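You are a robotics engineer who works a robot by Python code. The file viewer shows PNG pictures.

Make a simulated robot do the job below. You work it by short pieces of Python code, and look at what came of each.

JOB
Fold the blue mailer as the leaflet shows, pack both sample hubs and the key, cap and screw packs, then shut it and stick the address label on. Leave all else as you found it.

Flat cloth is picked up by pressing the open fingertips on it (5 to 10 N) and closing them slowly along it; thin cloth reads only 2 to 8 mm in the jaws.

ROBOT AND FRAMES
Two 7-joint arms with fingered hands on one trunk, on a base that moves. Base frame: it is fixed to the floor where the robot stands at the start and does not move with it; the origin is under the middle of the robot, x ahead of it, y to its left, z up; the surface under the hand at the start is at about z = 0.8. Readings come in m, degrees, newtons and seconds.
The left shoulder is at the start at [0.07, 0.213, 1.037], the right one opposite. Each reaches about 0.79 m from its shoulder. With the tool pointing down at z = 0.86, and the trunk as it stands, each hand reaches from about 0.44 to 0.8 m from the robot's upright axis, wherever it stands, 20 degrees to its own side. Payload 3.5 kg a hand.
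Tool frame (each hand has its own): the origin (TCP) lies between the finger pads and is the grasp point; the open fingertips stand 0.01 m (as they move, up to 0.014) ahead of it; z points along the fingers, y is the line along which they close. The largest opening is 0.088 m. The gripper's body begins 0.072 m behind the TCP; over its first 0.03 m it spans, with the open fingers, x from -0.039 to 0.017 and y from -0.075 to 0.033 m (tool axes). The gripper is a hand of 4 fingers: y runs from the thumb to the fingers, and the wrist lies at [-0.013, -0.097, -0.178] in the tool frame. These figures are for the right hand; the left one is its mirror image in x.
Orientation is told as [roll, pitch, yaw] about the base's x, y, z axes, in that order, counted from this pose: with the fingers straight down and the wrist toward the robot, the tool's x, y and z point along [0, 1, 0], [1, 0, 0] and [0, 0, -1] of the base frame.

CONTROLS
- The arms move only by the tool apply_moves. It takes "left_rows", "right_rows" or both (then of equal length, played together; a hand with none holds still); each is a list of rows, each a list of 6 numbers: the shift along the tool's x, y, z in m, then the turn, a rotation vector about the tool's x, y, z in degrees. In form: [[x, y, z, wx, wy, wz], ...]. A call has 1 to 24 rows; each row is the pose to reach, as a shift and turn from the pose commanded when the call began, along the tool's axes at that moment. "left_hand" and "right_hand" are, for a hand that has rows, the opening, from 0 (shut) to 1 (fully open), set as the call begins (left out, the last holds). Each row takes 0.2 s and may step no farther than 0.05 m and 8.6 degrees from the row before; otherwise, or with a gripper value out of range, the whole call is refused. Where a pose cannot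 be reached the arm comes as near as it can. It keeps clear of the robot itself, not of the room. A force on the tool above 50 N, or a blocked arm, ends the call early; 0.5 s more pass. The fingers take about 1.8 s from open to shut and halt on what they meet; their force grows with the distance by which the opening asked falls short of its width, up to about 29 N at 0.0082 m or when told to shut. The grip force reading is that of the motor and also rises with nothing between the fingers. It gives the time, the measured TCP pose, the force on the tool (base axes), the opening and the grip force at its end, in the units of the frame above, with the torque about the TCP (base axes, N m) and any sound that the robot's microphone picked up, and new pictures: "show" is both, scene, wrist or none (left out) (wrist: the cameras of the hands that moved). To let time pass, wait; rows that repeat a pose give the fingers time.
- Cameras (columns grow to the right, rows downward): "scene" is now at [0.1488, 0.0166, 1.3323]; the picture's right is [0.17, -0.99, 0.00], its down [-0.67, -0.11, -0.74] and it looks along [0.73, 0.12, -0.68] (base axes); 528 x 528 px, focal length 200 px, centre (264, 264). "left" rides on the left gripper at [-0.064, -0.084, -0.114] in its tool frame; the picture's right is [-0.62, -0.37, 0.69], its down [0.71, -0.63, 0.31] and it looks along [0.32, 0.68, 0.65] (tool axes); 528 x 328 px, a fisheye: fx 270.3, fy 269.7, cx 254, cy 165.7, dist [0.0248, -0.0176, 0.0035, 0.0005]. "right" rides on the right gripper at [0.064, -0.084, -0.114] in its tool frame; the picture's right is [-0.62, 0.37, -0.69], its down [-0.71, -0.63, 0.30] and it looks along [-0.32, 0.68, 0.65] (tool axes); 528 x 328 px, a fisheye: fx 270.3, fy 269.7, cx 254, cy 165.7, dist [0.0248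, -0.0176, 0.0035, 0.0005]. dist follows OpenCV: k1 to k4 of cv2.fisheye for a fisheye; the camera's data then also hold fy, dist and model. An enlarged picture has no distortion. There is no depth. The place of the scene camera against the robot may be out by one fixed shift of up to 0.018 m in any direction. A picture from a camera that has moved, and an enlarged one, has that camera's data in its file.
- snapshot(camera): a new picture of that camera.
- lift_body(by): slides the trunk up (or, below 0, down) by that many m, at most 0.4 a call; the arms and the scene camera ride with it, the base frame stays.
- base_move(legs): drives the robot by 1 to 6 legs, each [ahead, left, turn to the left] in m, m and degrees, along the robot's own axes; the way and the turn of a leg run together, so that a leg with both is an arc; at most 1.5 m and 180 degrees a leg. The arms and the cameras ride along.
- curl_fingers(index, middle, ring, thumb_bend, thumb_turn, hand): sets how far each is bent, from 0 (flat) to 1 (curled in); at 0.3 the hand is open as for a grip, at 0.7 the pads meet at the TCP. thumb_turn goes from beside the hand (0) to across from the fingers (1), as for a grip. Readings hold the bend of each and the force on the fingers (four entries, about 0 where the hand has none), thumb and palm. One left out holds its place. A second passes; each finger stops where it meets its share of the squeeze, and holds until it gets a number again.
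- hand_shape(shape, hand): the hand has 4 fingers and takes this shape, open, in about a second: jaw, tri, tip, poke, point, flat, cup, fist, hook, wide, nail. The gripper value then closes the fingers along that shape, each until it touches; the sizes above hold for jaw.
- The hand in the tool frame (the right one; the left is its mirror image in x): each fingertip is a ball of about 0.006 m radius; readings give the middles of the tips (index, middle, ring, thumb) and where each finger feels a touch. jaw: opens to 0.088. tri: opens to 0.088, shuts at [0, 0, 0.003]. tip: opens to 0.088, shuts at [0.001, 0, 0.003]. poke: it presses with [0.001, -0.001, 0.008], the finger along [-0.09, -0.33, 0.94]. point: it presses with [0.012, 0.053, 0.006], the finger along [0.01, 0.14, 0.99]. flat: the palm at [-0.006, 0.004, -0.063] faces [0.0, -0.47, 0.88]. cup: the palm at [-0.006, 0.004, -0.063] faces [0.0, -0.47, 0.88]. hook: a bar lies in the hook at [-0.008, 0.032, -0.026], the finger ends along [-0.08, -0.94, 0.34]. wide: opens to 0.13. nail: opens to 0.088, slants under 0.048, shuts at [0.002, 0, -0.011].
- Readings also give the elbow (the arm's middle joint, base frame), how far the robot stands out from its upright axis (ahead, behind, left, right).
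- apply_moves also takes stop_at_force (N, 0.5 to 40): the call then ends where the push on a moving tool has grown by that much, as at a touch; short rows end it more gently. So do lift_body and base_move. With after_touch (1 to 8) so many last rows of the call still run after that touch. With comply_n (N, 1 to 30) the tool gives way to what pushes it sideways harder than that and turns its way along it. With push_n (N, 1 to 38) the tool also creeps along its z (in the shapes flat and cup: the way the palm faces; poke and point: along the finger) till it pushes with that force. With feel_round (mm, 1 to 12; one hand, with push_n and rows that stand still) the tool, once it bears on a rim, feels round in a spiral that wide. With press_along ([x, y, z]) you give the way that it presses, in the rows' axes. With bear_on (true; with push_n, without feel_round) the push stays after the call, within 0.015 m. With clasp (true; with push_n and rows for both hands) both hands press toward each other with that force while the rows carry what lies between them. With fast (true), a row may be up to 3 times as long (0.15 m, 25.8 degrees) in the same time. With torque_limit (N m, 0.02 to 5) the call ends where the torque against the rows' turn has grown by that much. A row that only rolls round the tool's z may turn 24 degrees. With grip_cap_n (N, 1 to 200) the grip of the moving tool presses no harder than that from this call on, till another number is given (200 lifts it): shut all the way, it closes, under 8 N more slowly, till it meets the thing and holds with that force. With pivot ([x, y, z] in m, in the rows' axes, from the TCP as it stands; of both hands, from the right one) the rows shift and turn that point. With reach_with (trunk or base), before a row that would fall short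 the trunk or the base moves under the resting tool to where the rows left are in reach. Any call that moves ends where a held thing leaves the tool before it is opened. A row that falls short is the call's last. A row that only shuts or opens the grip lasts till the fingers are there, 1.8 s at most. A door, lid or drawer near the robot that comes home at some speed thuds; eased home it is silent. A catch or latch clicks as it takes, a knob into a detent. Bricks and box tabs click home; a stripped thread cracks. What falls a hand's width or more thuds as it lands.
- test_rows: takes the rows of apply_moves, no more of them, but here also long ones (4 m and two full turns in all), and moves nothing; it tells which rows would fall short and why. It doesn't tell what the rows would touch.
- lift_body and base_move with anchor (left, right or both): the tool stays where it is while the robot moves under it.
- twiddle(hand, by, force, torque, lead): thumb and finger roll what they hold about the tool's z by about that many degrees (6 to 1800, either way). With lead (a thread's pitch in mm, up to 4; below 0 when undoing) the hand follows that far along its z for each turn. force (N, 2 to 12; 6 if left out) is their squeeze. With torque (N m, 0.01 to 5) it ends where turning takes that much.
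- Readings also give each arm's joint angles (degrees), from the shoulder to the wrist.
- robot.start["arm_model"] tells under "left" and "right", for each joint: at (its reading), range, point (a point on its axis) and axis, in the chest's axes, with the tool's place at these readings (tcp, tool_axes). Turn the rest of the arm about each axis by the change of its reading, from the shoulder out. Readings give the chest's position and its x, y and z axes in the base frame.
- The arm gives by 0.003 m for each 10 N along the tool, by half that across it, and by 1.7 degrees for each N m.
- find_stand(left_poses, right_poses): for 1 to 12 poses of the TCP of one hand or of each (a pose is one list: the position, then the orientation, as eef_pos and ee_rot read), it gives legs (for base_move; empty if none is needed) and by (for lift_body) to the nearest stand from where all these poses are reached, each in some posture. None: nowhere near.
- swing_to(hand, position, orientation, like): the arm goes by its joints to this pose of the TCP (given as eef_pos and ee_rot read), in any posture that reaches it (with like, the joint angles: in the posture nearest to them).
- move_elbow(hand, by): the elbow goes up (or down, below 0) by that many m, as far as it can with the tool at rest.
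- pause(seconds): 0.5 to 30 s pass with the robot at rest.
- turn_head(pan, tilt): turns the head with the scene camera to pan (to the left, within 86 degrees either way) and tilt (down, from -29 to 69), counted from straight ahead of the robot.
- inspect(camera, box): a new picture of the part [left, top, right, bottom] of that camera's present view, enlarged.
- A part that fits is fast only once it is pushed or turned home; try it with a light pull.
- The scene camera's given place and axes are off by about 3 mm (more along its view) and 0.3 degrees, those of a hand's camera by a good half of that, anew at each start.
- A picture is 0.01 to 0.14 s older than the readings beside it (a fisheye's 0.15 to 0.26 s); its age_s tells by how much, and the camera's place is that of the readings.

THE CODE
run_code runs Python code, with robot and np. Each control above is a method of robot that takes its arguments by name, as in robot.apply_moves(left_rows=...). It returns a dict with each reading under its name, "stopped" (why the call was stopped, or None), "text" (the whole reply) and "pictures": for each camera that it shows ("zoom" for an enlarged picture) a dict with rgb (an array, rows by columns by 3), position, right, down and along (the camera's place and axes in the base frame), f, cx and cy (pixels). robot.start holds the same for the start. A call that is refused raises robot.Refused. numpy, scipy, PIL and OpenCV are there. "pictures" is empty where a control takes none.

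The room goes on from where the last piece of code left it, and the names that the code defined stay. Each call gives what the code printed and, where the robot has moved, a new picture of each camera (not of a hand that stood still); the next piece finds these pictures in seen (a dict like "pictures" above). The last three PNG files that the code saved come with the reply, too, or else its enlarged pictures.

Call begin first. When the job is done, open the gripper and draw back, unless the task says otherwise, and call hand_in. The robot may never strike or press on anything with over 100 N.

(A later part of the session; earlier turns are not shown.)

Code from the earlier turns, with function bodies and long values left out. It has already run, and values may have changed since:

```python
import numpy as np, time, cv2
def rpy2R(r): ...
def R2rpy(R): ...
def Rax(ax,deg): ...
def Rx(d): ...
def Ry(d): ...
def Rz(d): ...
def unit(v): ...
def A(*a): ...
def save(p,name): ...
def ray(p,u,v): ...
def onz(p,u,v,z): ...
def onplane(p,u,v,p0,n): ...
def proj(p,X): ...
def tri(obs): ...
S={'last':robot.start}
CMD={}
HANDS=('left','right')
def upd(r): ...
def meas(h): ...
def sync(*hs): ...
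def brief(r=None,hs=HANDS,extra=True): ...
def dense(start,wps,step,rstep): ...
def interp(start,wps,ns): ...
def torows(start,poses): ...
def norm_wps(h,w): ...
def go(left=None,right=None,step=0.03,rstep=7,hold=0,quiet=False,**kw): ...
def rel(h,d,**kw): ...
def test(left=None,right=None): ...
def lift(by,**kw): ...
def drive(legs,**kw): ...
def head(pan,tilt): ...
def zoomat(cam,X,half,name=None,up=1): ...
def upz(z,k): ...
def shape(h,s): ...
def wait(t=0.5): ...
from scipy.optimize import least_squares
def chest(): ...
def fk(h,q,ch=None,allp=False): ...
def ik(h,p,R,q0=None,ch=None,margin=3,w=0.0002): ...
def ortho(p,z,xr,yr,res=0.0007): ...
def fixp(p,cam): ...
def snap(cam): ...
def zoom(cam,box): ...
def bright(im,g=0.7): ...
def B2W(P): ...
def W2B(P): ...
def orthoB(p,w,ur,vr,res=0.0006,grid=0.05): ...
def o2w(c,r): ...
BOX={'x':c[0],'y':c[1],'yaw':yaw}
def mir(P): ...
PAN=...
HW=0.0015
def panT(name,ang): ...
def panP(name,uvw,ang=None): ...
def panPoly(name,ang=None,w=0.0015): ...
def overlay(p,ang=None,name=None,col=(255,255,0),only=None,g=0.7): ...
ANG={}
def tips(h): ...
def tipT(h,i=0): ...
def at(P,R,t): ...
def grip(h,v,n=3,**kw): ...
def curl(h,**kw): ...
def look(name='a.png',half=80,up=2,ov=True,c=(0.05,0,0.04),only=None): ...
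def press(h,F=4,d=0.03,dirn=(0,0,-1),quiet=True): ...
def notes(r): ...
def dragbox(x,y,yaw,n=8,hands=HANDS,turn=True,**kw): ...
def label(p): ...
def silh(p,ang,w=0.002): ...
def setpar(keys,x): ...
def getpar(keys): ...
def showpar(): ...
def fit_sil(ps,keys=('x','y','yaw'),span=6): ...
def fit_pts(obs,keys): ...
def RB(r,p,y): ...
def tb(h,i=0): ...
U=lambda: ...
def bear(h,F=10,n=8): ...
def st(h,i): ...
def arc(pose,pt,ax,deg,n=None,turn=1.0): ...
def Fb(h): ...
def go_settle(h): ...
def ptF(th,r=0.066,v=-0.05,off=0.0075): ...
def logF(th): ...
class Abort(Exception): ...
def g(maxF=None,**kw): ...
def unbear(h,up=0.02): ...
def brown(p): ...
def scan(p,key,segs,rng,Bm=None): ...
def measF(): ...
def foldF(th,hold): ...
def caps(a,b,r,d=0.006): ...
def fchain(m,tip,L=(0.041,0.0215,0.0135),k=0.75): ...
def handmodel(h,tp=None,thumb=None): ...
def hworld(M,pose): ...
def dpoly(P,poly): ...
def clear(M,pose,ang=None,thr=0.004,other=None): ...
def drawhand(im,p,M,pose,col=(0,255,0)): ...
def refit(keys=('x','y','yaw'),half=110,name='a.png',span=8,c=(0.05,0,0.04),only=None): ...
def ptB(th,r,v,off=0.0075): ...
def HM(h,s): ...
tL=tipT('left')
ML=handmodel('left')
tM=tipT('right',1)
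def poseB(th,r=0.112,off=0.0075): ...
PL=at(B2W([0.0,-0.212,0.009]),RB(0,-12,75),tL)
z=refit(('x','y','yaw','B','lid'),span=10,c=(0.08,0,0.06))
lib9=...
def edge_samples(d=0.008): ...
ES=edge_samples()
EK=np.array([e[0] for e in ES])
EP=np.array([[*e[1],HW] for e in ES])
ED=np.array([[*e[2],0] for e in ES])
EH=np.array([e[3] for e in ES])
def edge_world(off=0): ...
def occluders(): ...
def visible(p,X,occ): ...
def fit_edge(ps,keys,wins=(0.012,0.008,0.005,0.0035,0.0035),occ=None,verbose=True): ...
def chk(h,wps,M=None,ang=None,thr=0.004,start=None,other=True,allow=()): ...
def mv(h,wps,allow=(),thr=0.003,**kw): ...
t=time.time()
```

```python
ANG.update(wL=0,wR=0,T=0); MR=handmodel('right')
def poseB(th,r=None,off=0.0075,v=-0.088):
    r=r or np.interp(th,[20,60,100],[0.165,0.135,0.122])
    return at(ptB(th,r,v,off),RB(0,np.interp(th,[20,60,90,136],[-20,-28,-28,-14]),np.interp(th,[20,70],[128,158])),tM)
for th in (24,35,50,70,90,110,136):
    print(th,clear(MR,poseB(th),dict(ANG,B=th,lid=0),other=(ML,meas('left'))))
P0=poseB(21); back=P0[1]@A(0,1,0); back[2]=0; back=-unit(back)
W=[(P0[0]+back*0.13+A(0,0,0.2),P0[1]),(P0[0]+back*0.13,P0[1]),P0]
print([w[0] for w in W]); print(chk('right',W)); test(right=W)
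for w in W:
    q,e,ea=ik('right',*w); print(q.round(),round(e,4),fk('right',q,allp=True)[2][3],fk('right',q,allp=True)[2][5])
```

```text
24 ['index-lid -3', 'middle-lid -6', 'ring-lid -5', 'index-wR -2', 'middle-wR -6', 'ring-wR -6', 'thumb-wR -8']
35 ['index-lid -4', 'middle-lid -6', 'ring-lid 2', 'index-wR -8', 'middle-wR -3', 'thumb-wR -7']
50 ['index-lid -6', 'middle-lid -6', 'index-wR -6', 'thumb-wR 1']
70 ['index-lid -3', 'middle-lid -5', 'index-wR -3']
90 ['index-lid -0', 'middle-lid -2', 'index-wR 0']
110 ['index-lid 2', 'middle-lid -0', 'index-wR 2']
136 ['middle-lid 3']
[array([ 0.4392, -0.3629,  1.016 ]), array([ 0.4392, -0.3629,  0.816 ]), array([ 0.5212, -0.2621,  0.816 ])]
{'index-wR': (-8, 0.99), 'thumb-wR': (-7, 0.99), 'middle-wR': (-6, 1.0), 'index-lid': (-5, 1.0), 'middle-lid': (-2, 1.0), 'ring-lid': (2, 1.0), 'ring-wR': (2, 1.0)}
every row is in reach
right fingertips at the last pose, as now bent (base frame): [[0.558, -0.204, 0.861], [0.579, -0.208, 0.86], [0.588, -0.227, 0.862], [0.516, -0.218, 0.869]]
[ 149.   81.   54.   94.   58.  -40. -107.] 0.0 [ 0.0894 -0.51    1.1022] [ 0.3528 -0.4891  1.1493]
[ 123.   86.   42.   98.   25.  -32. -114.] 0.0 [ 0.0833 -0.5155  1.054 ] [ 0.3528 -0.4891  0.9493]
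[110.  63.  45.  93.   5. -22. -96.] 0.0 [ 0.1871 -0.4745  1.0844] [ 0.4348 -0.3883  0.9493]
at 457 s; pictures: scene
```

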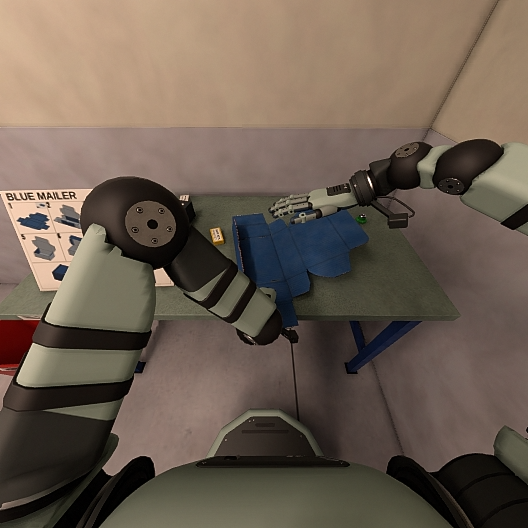

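```python
P0=at(ptB(24,0.16,-0.088,0.022),RB(0,-24,128),tM)
W=[(CMD['right'][0]+A(0,-0.12,0),CMD['right'][1]),(P0[0]+back*0.125+A(0,0,0.2),P0[1]),(P0[0]+back*0.125,P0[1]),P0]
print(chk('right',W,thr=0.008))
bear('left',21)
mv('right',W[:3]); print(S['last']['stands out'])
g(right=P0,step=0.015,maxF=5); st('right',1)
for th in (30,45,60,75,90):
    g(right=poseB(th),step=0.01,hold=2,maxF=8); print(th,end=' '); st('right',1)
def track(keys,name='a.png',half=105,c=(0.02,0,0.09),wins=(0.014,0.009,0.005,0.0035,0.0035),extra=(),only=None):
    z=zoomat('scene',B2W(c),half,up=2); fit_edge([z]+list(extra),keys,wins=wins)
    if name: overlay(z,name=name,only=only)
    return z
ANG.update(B=88,lid=4); z=track(('x','y','yaw','B','lid'))
```

```text
{'index-wR': (-1, 1.0), 'thumb-wR': (-1, 1.0), 'middle-wR': (4, 1.0), 'index-lid': (2, 1.0), 'middle-lid': (5, 1.0), 'palm-wR': (3, 1.0)}
L p [0.4035, -0.0091, 0.8099] rot [-0.5, -12.7, -8.9] F [4.1, -0.9, 21.6] gap 0.0 ff [21.8, 0.1, 0.0, 0.0, 0.0, 0.1] q [129, -12, 47, 124, 52, 36, 31]
[0.552, 0.265, 0.273, 0.565]
[ 0.2321 -0.0845  0.0531] F [-0.5  0.  -1. ] [0.2, 0.0, 0.0, 0.0, 0.0, 0.1] 
30 [ 0.2178 -0.0858  0.0808] F [-0.3 -0.1 -0.2] [0.1, 0.1, 0.1, 0.0, 0.2, 0.0] 
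45 [ 0.185  -0.0856  0.1068] F [ 0.5  0.2 -0.7] [0.7, 0.1, 0.0, 0.0, 0.0, 0.0]  [[0.0133, 0.087, -0.019], -, -, -]
60 [ 0.1497 -0.0865  0.1224] F [ 1.   0.2 -0.5] [0.8, 0.0, 0.1, 0.0, 0.0, 0.0]  [[0.0137, 0.0873, -0.0203], -, -, -]
75 [ 0.1166 -0.0851  0.1336] F [ 1.4  0.4 -0.3] [0.0, 1.2, 0.0, 0.0, 0.1, 0.0]  [-, [-0.0058, 0.0953, -0.0151], -, -]
90 [ 0.0828 -0.0864  0.1365] F [ 1.1 -0.1  0.4] [0.1, 1.3, 0.0, 0.1, 0.1, 0.0]  [-, [-0.0045, 0.0953, -0.0158], -, -]
{'x': 0.6115, 'y': 0.0365, 'yaw': -77.5917} {'F': 103.4, 'B': 90.1, 'wR': 0.0, 'lid': 3.8, 'wL': 0.0, 'T': 0.0}
  med res mm 0.37 n 447
at 472 s; pictures: scene, right, a.png
```

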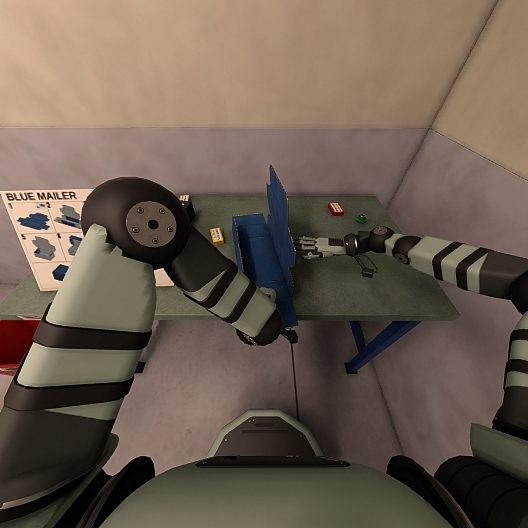

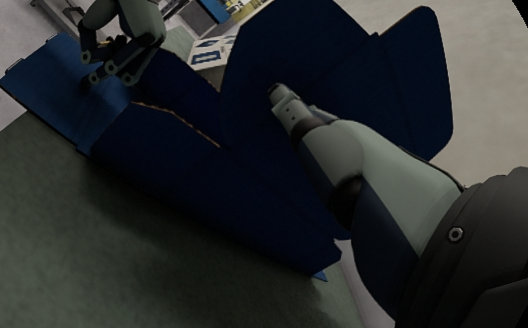

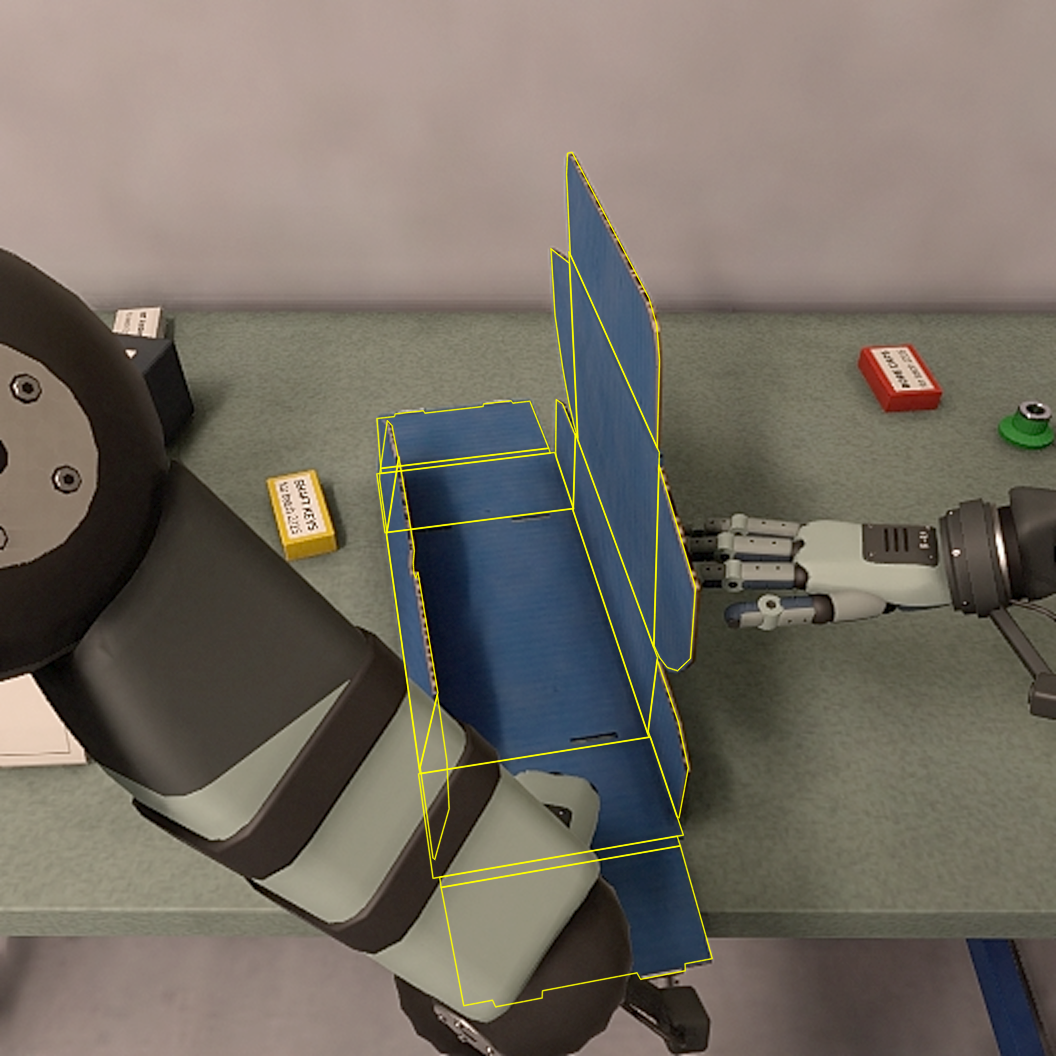

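```python
tM=tipT('right',1); print(tM, meas('right')[0]-CMD['right'][0])
for th in (105,118,130):
    g(right=poseB(th,0.125),step=0.01,hold=2,maxF=8); print(th,end=' '); st('right',1)
ANG.update(B=127,lid=9); z=track(('x','y','yaw','B','lid'),name='b.png')
wait(8); st('right',1)
g(right=[poseB(t,0.125) for t in (120,108,96,84,72)],step=0.008,hold=3); st('right',1)
ANG.update(B=84,lid=0); z=track(('x','y','yaw','B','lid','F'))
```

```text
[-0.0087  0.0893 -0.0171] [ 0.0013  0.0003 -0.0003]
105 [ 0.0544 -0.0866  0.1191] F [1.2 0.2 1.4] [0.0, 1.4, 0.1, 0.0, 0.1, 0.0]  [-, [-0.006, 0.0931, -0.0135], -, -]
118 [ 0.0263 -0.0856  0.1149] F [1.7 0.  0.5] [0.0, 1.5, 0.0, 0.0, 0.0, 0.0]  [-, [-0.0062, 0.0969, -0.018], -, -]
130 [ 0.0039 -0.0863  0.1019] F [ 0.8 -0.5  1.4] [0.0, 1.6, 0.1, 0.1, 0.1, 0.0]  [-, [-0.0076, 0.0915, -0.0133], -, -]
{'x': 0.6101, 'y': 0.0359, 'yaw': -77.8161} {'F': 103.4, 'B': 126.9, 'wR': 0.0, 'lid': 5.5, 'wL': 0.0, 'T': 0.0}
  med res mm 0.35 n 324
[ 0.0048 -0.0837  0.0996] F [ 0.9 -0.1  1. ] [0.1, 1.1, 0.0, 0.1, 0.0, 0.0]  [-, [-0.008, 0.0914, -0.0113], -, -]
[ 0.123  -0.0866  0.1153] F [ 0.2 -0.1  0. ] [0.1, 0.0, 0.0, 0.0, 0.1, 0.0] 
{'x': 0.6229, 'y': 0.0383, 'yaw': -77.1575} {'F': 103.4, 'B': 90.2, 'wR': 0.0, 'lid': -11.2, 'wL': 0.0, 'T': 0.0}
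  med res mm 0.39 n 401
at 489 s; pictures: scene, right, b.png, a.png
```

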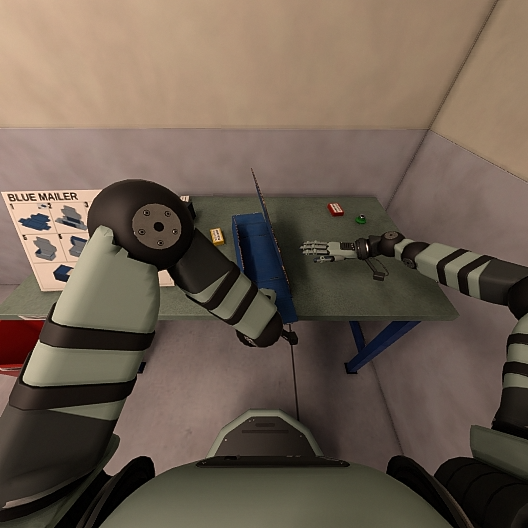

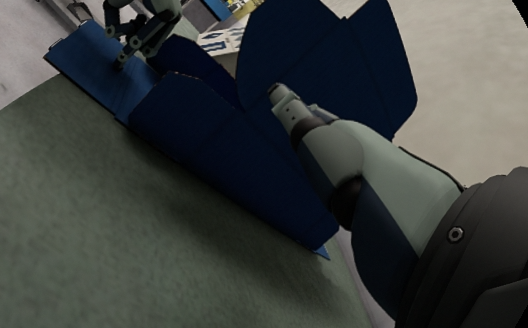

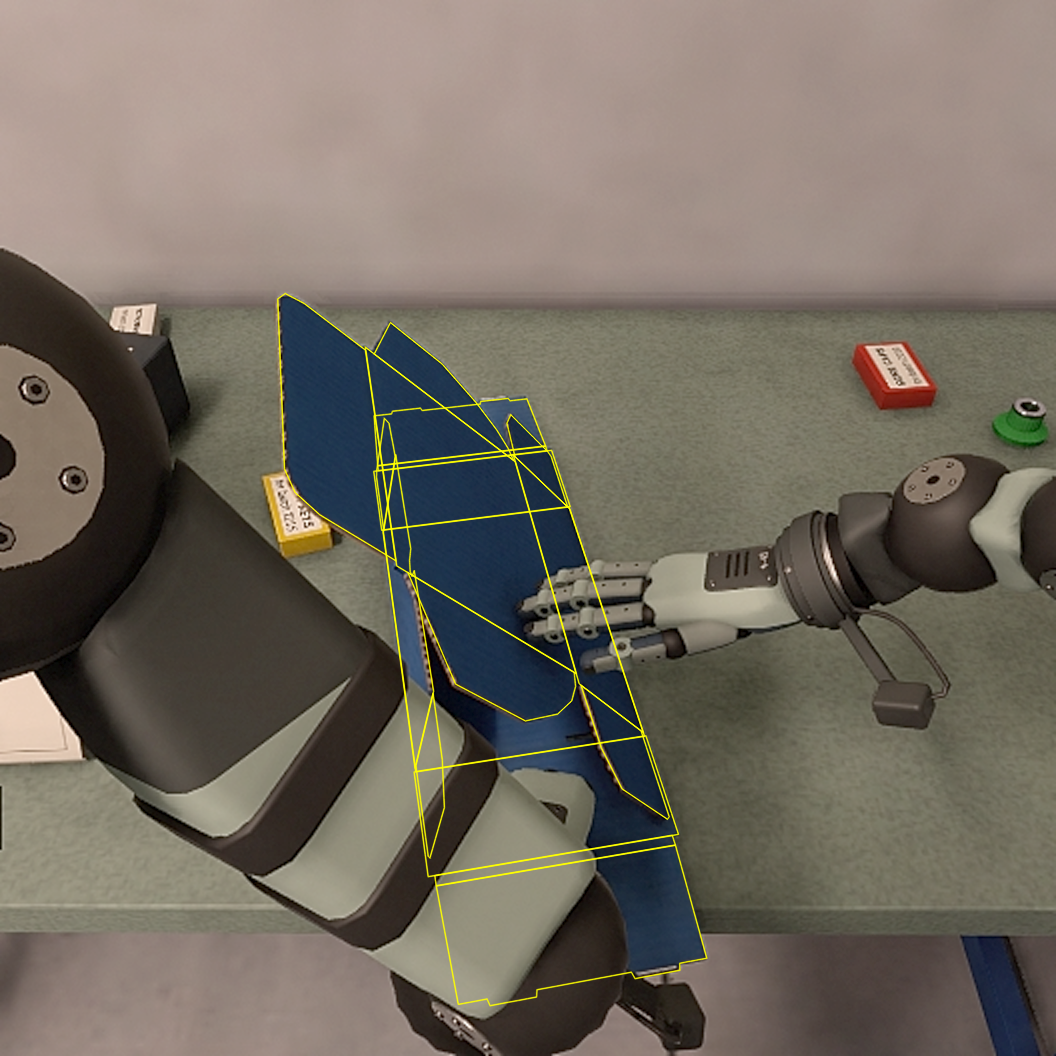

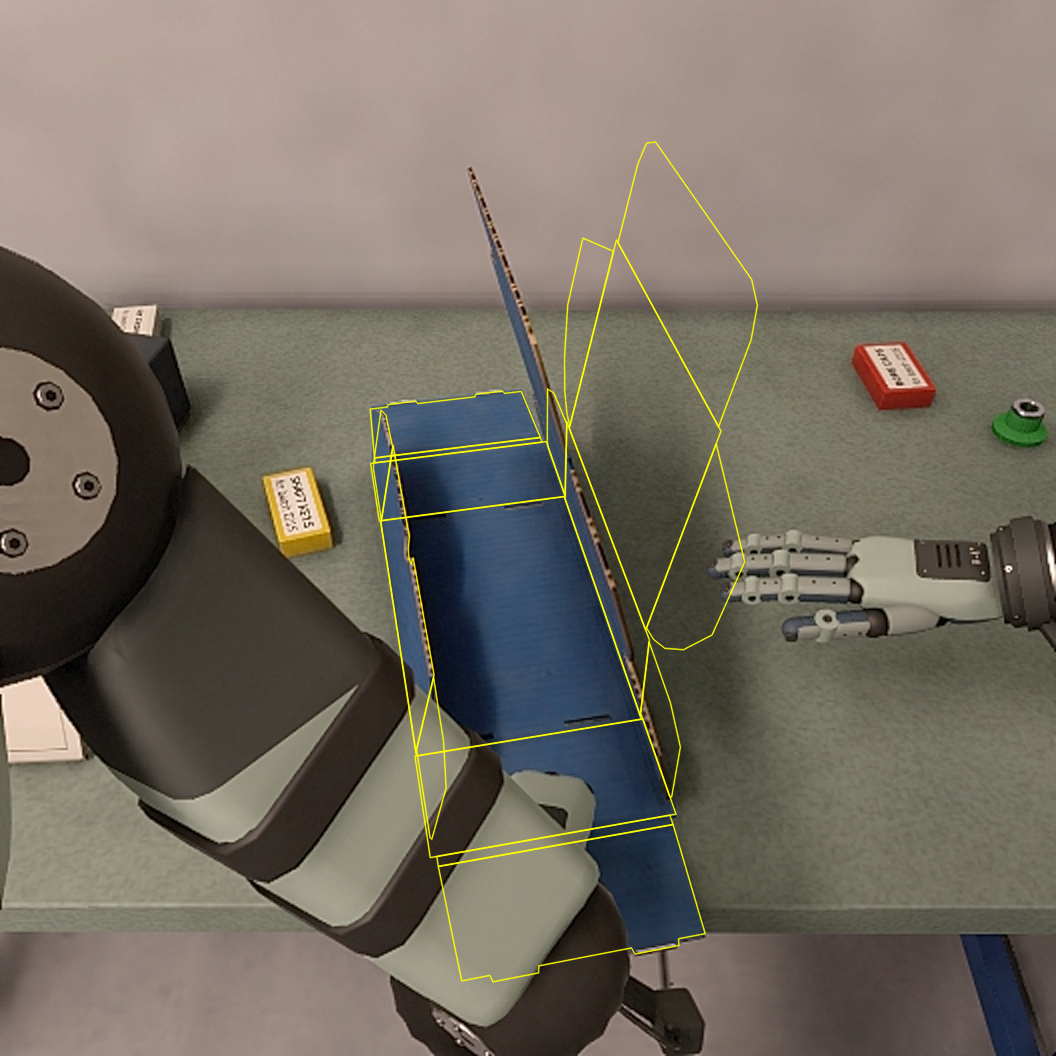

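```python
ANG.update(B=100,lid=1); z=track(('x','y','yaw','B','lid','F'),extra=[zoom('right',[40,0,440,328])]); brief()
```

```text
{'x': 0.6226, 'y': 0.0334, 'yaw': -78.339} {'F': 99.7, 'B': 100.6, 'wR': 0.0, 'lid': 5.7, 'wL': 0.0, 'T': 0.0}
  med res mm 0.44 n 696
L p [0.402, -0.0097, 0.8095] rot [-0.3, -13.3, -9.2] F [-2.9, 0.2, 21.4] gap 0.0 ff [22.0, 0.0, 0.1, 0.0, 0.1, 0.0] q [128, -12, 46, 124, 53, 37, 32]
R p [0.5305, -0.1715, 0.8599] rot [0.0, -27.9, 80.1] F [1.0, -1.1, -0.9] gap 0.0 ff [0.1, 0.0, 0.0, 0.0, 0.1, 0.0] q [106, 46, 44, 76, -14, -51, -91]
at 489 s; pictures: a.png
```

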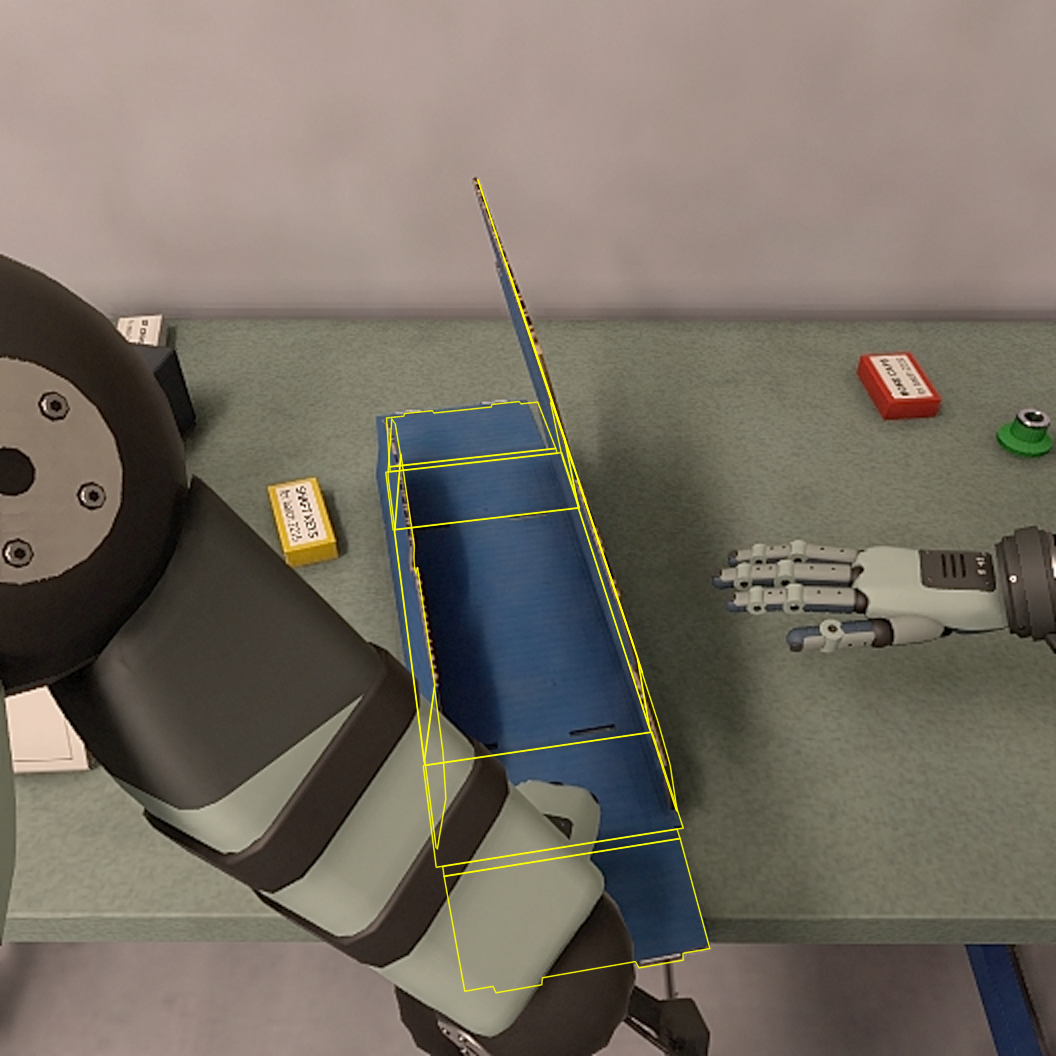

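```python
BOX.update(y=0.038); z=track(('x','y','yaw','B','lid','F'),name=None)
mv('right',[(CMD['right'][0]+A(-0.03,-0.03,0.16),RB(0,-10,170))])
shape('right','jaw'); grip('right',0.55,4); MR=handmodel('right'); tI=tipT('right',0); print(S['last']['right_fingertips'])
pw=panP('wR',(0.077+0.178,-0.155,0.0015)); a=ANG['B']+ANG['lid']
Rw=RB(0,a-95,180)
mv('right',[(pw+A(0,-0.03,0.09),Rw),(pw+A(0,0,0.075),Rw),(pw,Rw)],step=0.02); brief()
def poseBack(th): return at(ptB(th,0.178,-0.158,-0.0075),RB(0,(th-95)*0.7,180),tI)
for th in (100,80,60): print(th,clear(MR,poseBack(th),dict(ANG,B=th+2,lid=-3),other=(ML,meas('left'))))
```

```text
{'x': 0.6265, 'y': 0.0323, 'yaw': -78.6188} {'F': 98.1, 'B': 101.9, 'wR': 0.0, 'lid': 4.2, 'wL': 0.0, 'T': 0.0}
  med res mm 0.47 n 444
[[0.0054, 0.0307, 0.0043], [-0.0085, 0.0304, 0.0028], [-0.0228, 0.0308, -0.0001], [-0.0001, -0.0308, 0.0028]]
L p [0.4042, -0.0096, 0.8102] rot [-0.5, -12.9, -9.0] F [2.4, -2.9, 19.0] gap 0.0 ff [19.4, 0.0, 0.0, 0.0, 0.0, 0.1] q [128, -12, 46, 124, 52, 37, 32]
R p [0.4824, -0.031, 0.9732] rot [0.2, 11.1, 101.1] F [0.3, 0.4, 0.3] gap 0.0487 ff [0.1, 0.1, 0.0, 0.1, 0.0, 0.0] q [135, 6, 34, 75, 5, -62, -84]
100 ['index-wR -1', 'middle-wR -2', 'ring-wR -1']
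80 ['index-wR -1', 'middle-wR -1', 'ring-wR -1']
60 ['index-wR -1', 'middle-wR -1', 'ring-wR -1']
at 497 s; pictures: scene, right, 479_zoom.png
```

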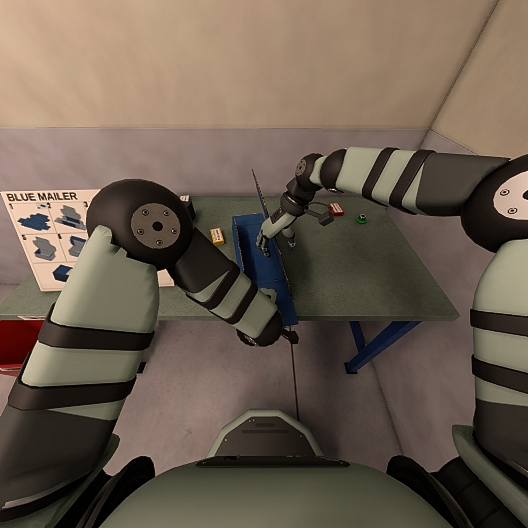

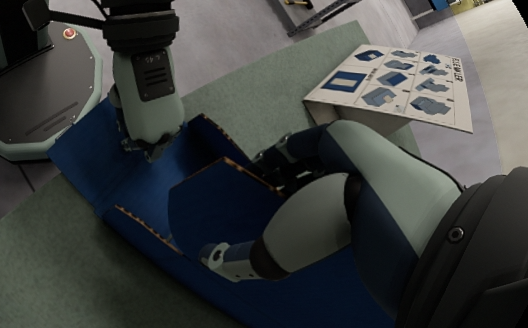

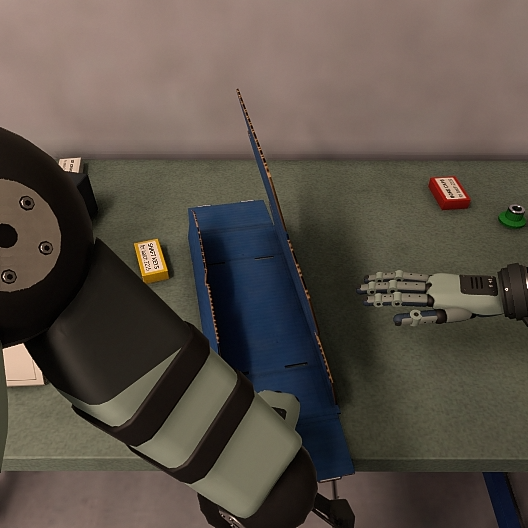

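```python
BOX.update(x=0.623,y=0.0383,yaw=-77.2); ANG.update(B=98,lid=6,F=103)
NW=(0.004,0.003,0.003)
def scanfit(z,key,rng):
    im=cv2.GaussianBlur(np.log(z['rgb'].astype(np.float32)+12),(0,0),1.5); gx=cv2.Sobel(im,cv2.CV_32F,1,0); gy=cv2.Sobel(im,cv2.CV_32F,0,1)
    def desc(k): return k==key or (PAN[k][0] is not None and desc(PAN[k][0]))
    m=np.array([desc(k) for k in EK])&~EH; occ=occluders(); sc=[]
    for a in rng:
        ANG[key]=a; X=edge_world(); uv=proj(z,X); t=proj(z,edge_world(0.002))-uv; t/=np.linalg.norm(t,axis=1)[:,None]+1e-9
        Q=uv.astype(np.float32)[None]; gn=cv2.remap(gx,Q[...,0],Q[...,1],cv2.INTER_LINEAR)[0]*-t[:,1:2]+cv2.remap(gy,Q[...,0],Q[...,1],cv2.INTER_LINEAR)[0]*t[:,0:1]
        ok=m&visible(z,X,occ); sc.append(np.minimum(np.linalg.norm(gn,axis=1),0.8)[ok].sum()/(ok.sum()+5))
    ANG[key]=float(rng[int(np.argmax(sc))]); return ANG[key],round(float(max(sc)),2)
for th in (95,80,68,58):
    g(right=poseBack(th),step=0.01,hold=2,maxF=8); print(th,end=' '); st('right',0)
ANG.update(B=62,lid=-4); z=track(('x','y','yaw','B','lid'),name='b.png',wins=(0.006,0.005,0.004,0.003))
g(right=[poseBack(t) for t in (68,80,90,95)],step=0.008,hold=3); st('right',0)
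ANG.update(B=90,lid=-2); z=zoomat('scene',B2W([0.02,0,0.09]),105,up=2); print(scanfit(z,'B',np.arange(78,104,0.5))); fit_edge(z,('x','y','yaw','B','lid','F'),wins=NW); overlay(z,name='a.png')
```

```text
95 [ 0.056  -0.1572  0.1759] F [-0.3 -0.3 -0. ] [0.0, 0.0, 0.1, 0.0, 0.0, 0.1] 
80 [ 0.1016 -0.1576  0.1778] F [-0.1 -0.3 -0.1] [0.3, 0.0, 0.0, 0.0, 0.1, 0.1] 
68 [ 0.1375 -0.1555  0.1675] F [0.  0.2 0.1] [0.0, 0.2, 0.0, 0.1, 0.0, 0.0] 
58 [ 0.1666 -0.1566  0.1559] F [ 0.1 -0.4  0. ] [0.2, 0.2, 0.0, 0.0, 0.1, 0.0] 
{'x': 0.6151, 'y': 0.0371, 'yaw': -77.4265} {'F': 103.0, 'B': 59.2, 'wR': 0.0, 'lid': -2.4, 'wL': 0.0, 'T': 0.0}
  med res mm 0.35 n 459
[ 0.056  -0.1579  0.1774] F [0.2 0.  0.4] [0.0, 0.0, 0.0, 0.1, 0.0, 0.0] 
(81.5, 0.69)
{'x': 0.6155, 'y': 0.0375, 'yaw': -77.3408} {'F': 103.6, 'B': 81.3, 'wR': 0.0, 'lid': -1.5, 'wL': 0.0, 'T': 0.0}
  med res mm 0.29 n 444
at 508 s; pictures: scene, right, b.png, a.png
```

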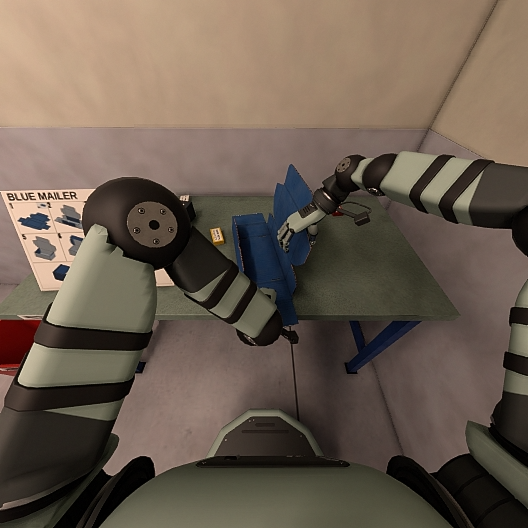

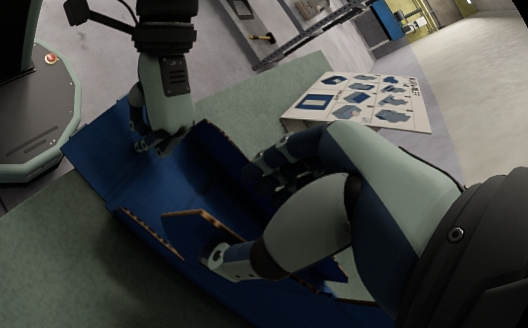

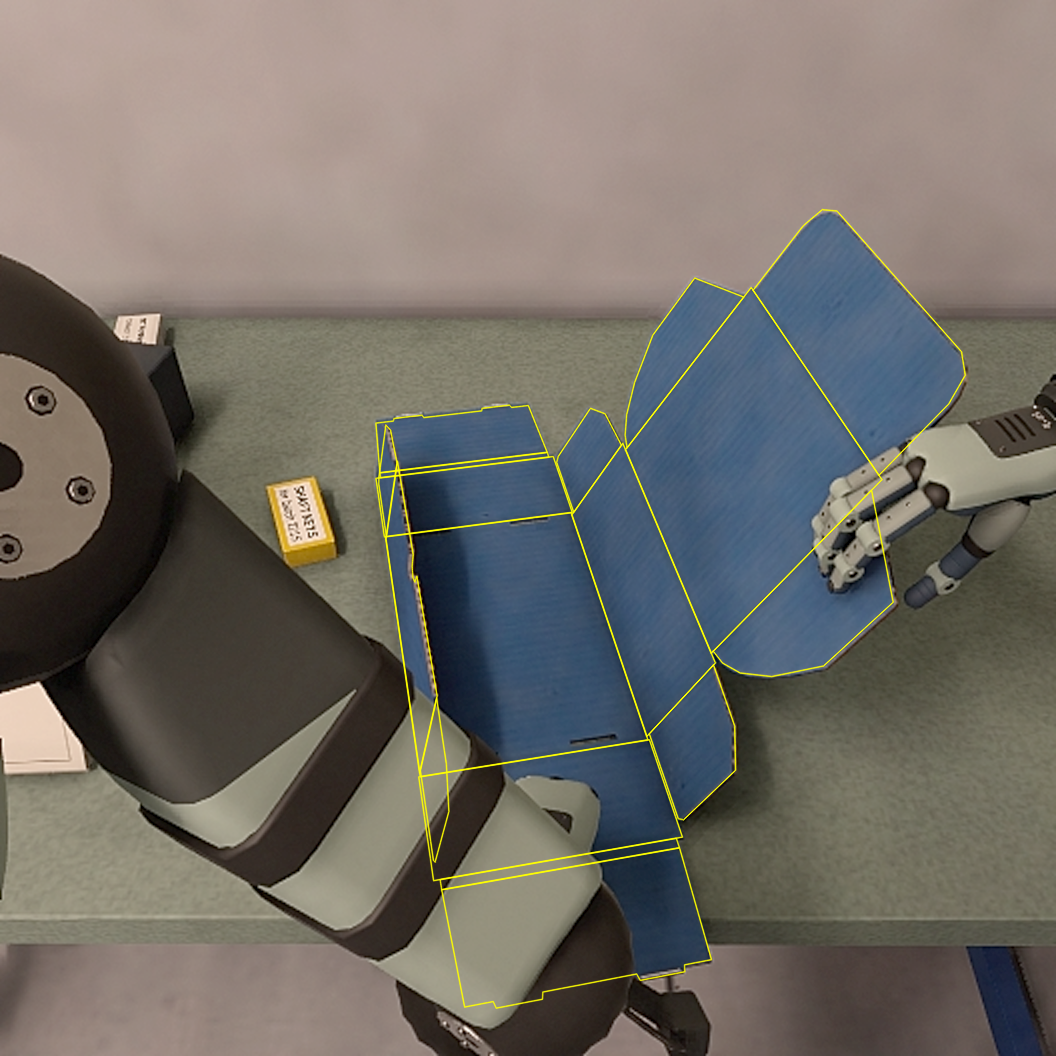

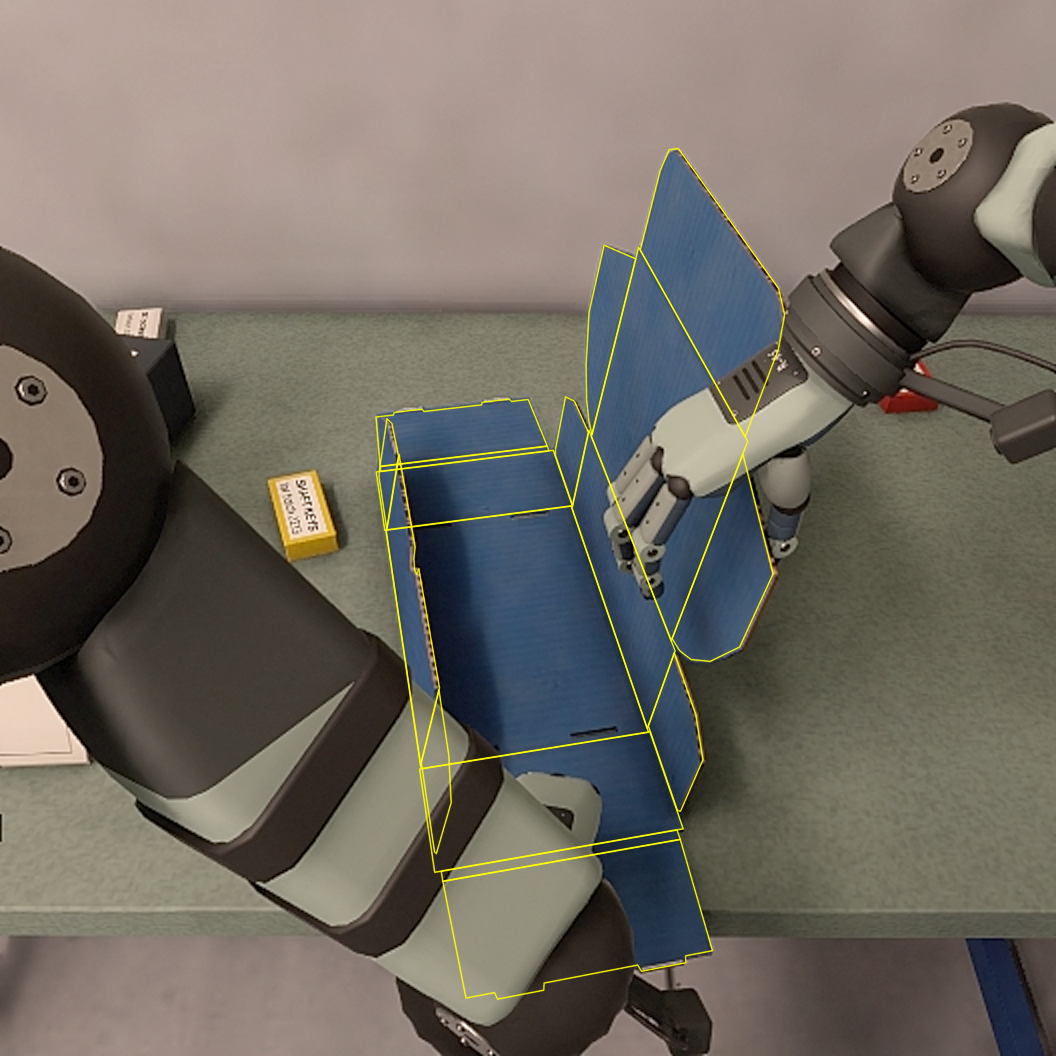

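```python
tT=tipT('right',3)
def poseFwd(th): return at(ptB(th,0.178,-0.158,0.0075),RB(0,(th-90)*0.7,180),tT)
def poseMid(th): return (ptB(th,0.175,-0.158,0),RB(0,(th-92)*0.7,180))
def measB(name='a.png',lo=76,hi=104):
    z=zoomat('scene',B2W([0.02,0,0.09]),105,up=2); scanfit(z,'B',np.arange(lo,hi,0.5)); fit_edge(z,('x','y','yaw','B','lid','F'),wins=NW)
    if name: overlay(z,name=name)
    return z
for th in (105,113,118):
    print(clear(MR,poseFwd(th),dict(ANG,B=th-3,lid=3),other=(ML,meas('left'))))
    g(right=[poseFwd(t) for t in (92,th)],step=0.008,hold=2,maxF=6); st('right',3)
    g(right=[poseFwd(95),poseMid(87)],step=0.008,hold=3); measB()
    if ANG['B']>86.5: break
```

```text
['thumb-wR -5']
[ 0.0397 -0.1576  0.1749] F [0.5 0.2 0.2] [0.0, 0.1, 0.1, 0.1, 0.4, 0.0]  [-, -, -, [-0.0001, -0.025, 0.0031]]
{'x': 0.6157, 'y': 0.0374, 'yaw': -77.3802} {'F': 103.4, 'B': 85.2, 'wR': 0.0, 'lid': 0.4, 'wL': 0.0, 'T': 0.0}
  med res mm 0.3 n 433
['thumb-wR -5']
[ 0.0156 -0.1562  0.1669] F [ 0.3 -0.1  0.5] [0.0, 0.0, 0.0, 0.1, 0.3, 0.0]  [-, -, -, [-0.0001, -0.025, 0.0029]]
{'x': 0.6156, 'y': 0.0375, 'yaw': -77.3807} {'F': 103.4, 'B': 85.0, 'wR': 0.0, 'lid': 0.8, 'wL': 0.0, 'T': 0.0}
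  med res mm 0.29 n 434
['thumb-wR -5']
[ 0.0013 -0.1582  0.1626] F [ 0.5 -0.1  0.3] [0.1, 0.1, 0.0, 0.0, 0.7, 0.0]  [-, -, -, [0.0002, -0.0249, 0.0045]]
{'x': 0.6155, 'y': 0.0376, 'yaw': -77.4116} {'F': 103.4, 'B': 85.9, 'wR': 0.0, 'lid': 0.8, 'wL': 0.0, 'T': 0.0}
  med res mm 0.29 n 436
at 531 s; pictures: scene, right, a.png
```

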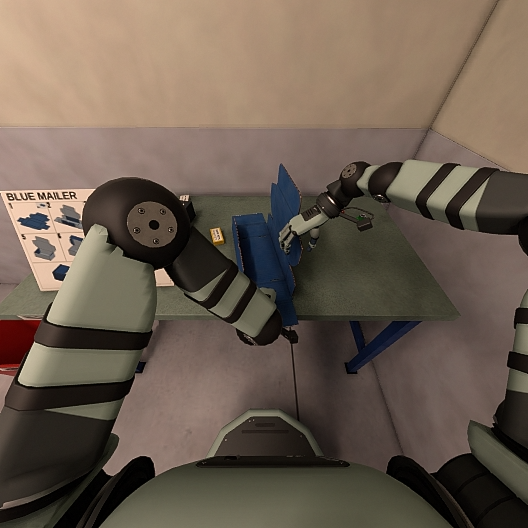

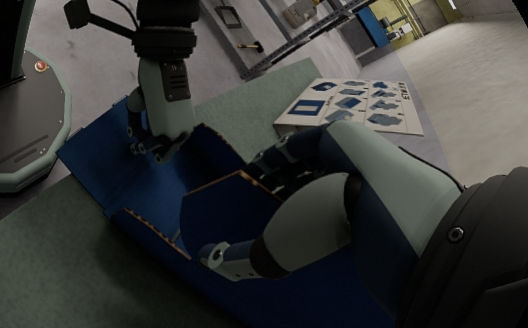

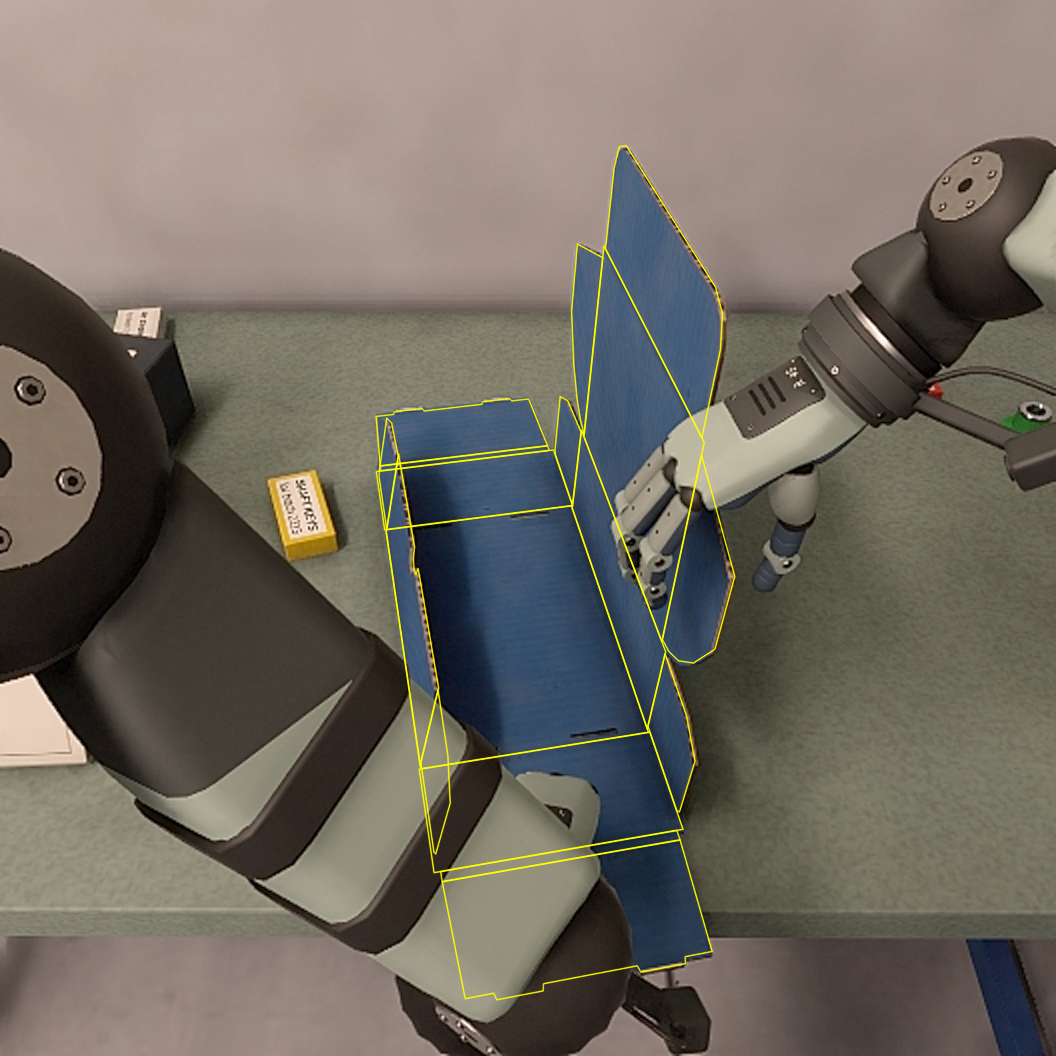

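```python
g(right=[poseFwd(t) for t in (92,105,120.5)],step=0.008,hold=2,maxF=6); st('right',3)
g(right=[poseFwd(95),poseMid(88)],step=0.008,hold=3); measB(None)
mv('right',[(CMD['right'][0]+A(-0.03,0,0.07),None),(CMD['right'][0]+A(-0.07,-0.08,0.07),RB(0,0,130))])
unbear('left',0.03)
mv('left',[(CMD['left'][0]+A(0,0,0.09),None),(B2W([-0.10,-0.12,0.15]),RB(0,0,20))])
shape('left','jaw'); grip('left',0.55,4); shape('right','poke'); tR=tipT('right')
z=measB()
PR=at(B2W([-0.005,-0.175,0.02]),RB(0,-5,100),tR)
print(chk('right',[at(B2W([0.0,-0.25,0.17]),RB(0,-5,100),tR),at(B2W([-0.005,-0.21,0.08]),RB(0,-5,100),tR),PR],thr=0.01))
```

```text
[-0.0064 -0.1559  0.1567] F [ 0.3 -0.   0.6] [0.1, 0.1, 0.1, 0.0, 0.6, 0.0]  [-, -, -, [0.0002, -0.0253, 0.0045]]
{'x': 0.6154, 'y': 0.0375, 'yaw': -77.4297} {'F': 103.4, 'B': 88.9, 'wR': 0.0, 'lid': 0.5, 'wL': 0.0, 'T': 0.0}
  med res mm 0.28 n 424
{'x': 0.6144, 'y': 0.0372, 'yaw': -77.4506} {'F': 103.0, 'B': 89.0, 'wR': 0.0, 'lid': 0.4, 'wL': 0.0, 'T': 0.0}
  med res mm 0.25 n 522
{}
at 552 s; pictures: scene, right, left, a.png
```

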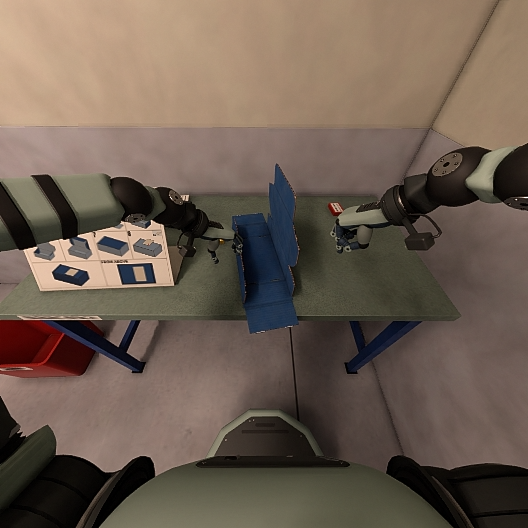

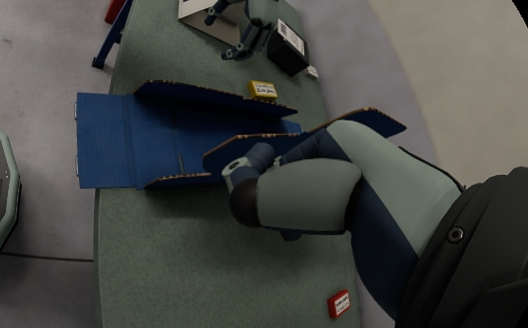

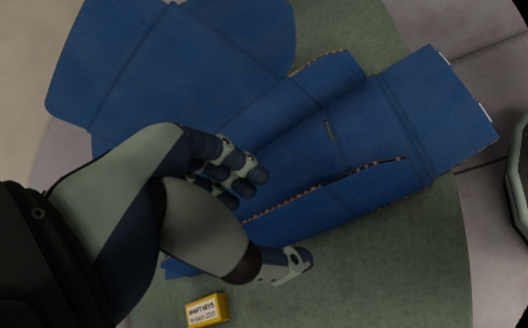

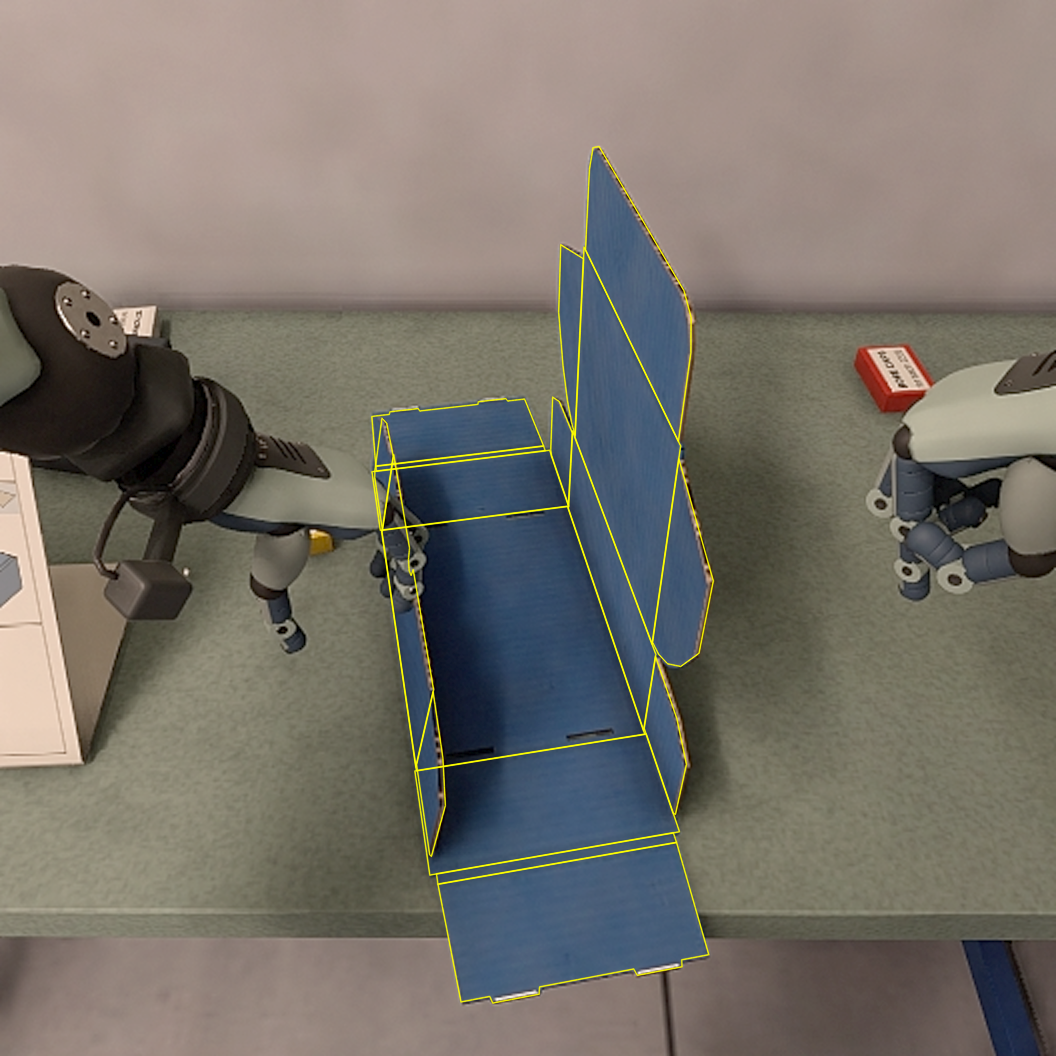

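```python
mv('right',[at(B2W([0.0,-0.25,0.17]),RB(0,-5,100),tR),at(B2W([-0.005,-0.21,0.08]),RB(0,-5,100),tR),PR]); press('right',3,0.02); bear('right',15)
ML=handmodel('left'); tLi=tipT('left',0); tLt=tipT('left',3)
def poseFout(th): return at(ptF(th,0.062,-0.075,-0.0075),RB(0,(th-90)*0.7,0),tLi)
def poseFmid(th): return (ptF(th,0.063,-0.07,0),RB(0,(th-90)*0.7,0))
P=poseFmid(100); mv('left',[(P[0]+A(0,0,0.06),P[1]),P],step=0.02)
def measF(name='a.png'):
    z=zoomat('scene',B2W([0.0,0,0.05]),90,up=2); scanfit(z,'F',np.arange(80,106,0.5)); fit_edge(z,('x','y','yaw','B','lid','F'),wins=NW)
    if name: overlay(z,name=name)
for th in (72,66,61,57):
    print(th,clear(ML,poseFout(th),dict(ANG,F=th),other=(handmodel('right'),meas('right'))))
    g(left=[poseFout(t) for t in (95,82,th)],step=0.006,hold=2,maxF=8); st('left',0)
    g(left=[poseFout(82),poseFout(95),poseFmid(92)],step=0.006,hold=2); measF()
    if ANG['F']<91: break
```

```text
STOPPED stopped in row 7 (right hand): the force on the tool changed by as much as was asked; the commanded pose now lies on the row's line, as far along as the tool got
R p [0.4426, -0.002, 0.8105] rot [0.0, -5.7, 22.7] F [0.8, 0.2, 15.0] gap 0.0 ff [15.4, 0.0, 0.0, 0.1, 0.0, 0.0] q [126, 5, 43, 117, 32, 27, -8]
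72 ['index-F -0', 'middle-F -0', 'ring-F 2']
[-0.0875 -0.0741  0.0649] F [ 1.4  0.7 -0.1] [0.6, 0.9, 0.2, 0.1, 0.2, 0.0]  [[-0.0051, 0.025, 0.0038], [0.0089, 0.0245, 0.0038], -, -]
{'x': 0.6144, 'y': 0.0374, 'yaw': -77.5059} {'F': 89.3, 'B': 89.3, 'wR': 0.0, 'lid': -0.0, 'wL': 0.0, 'T': 0.0}
  med res mm 0.26 n 446
at 567 s; pictures: scene, right, left, a.png
```

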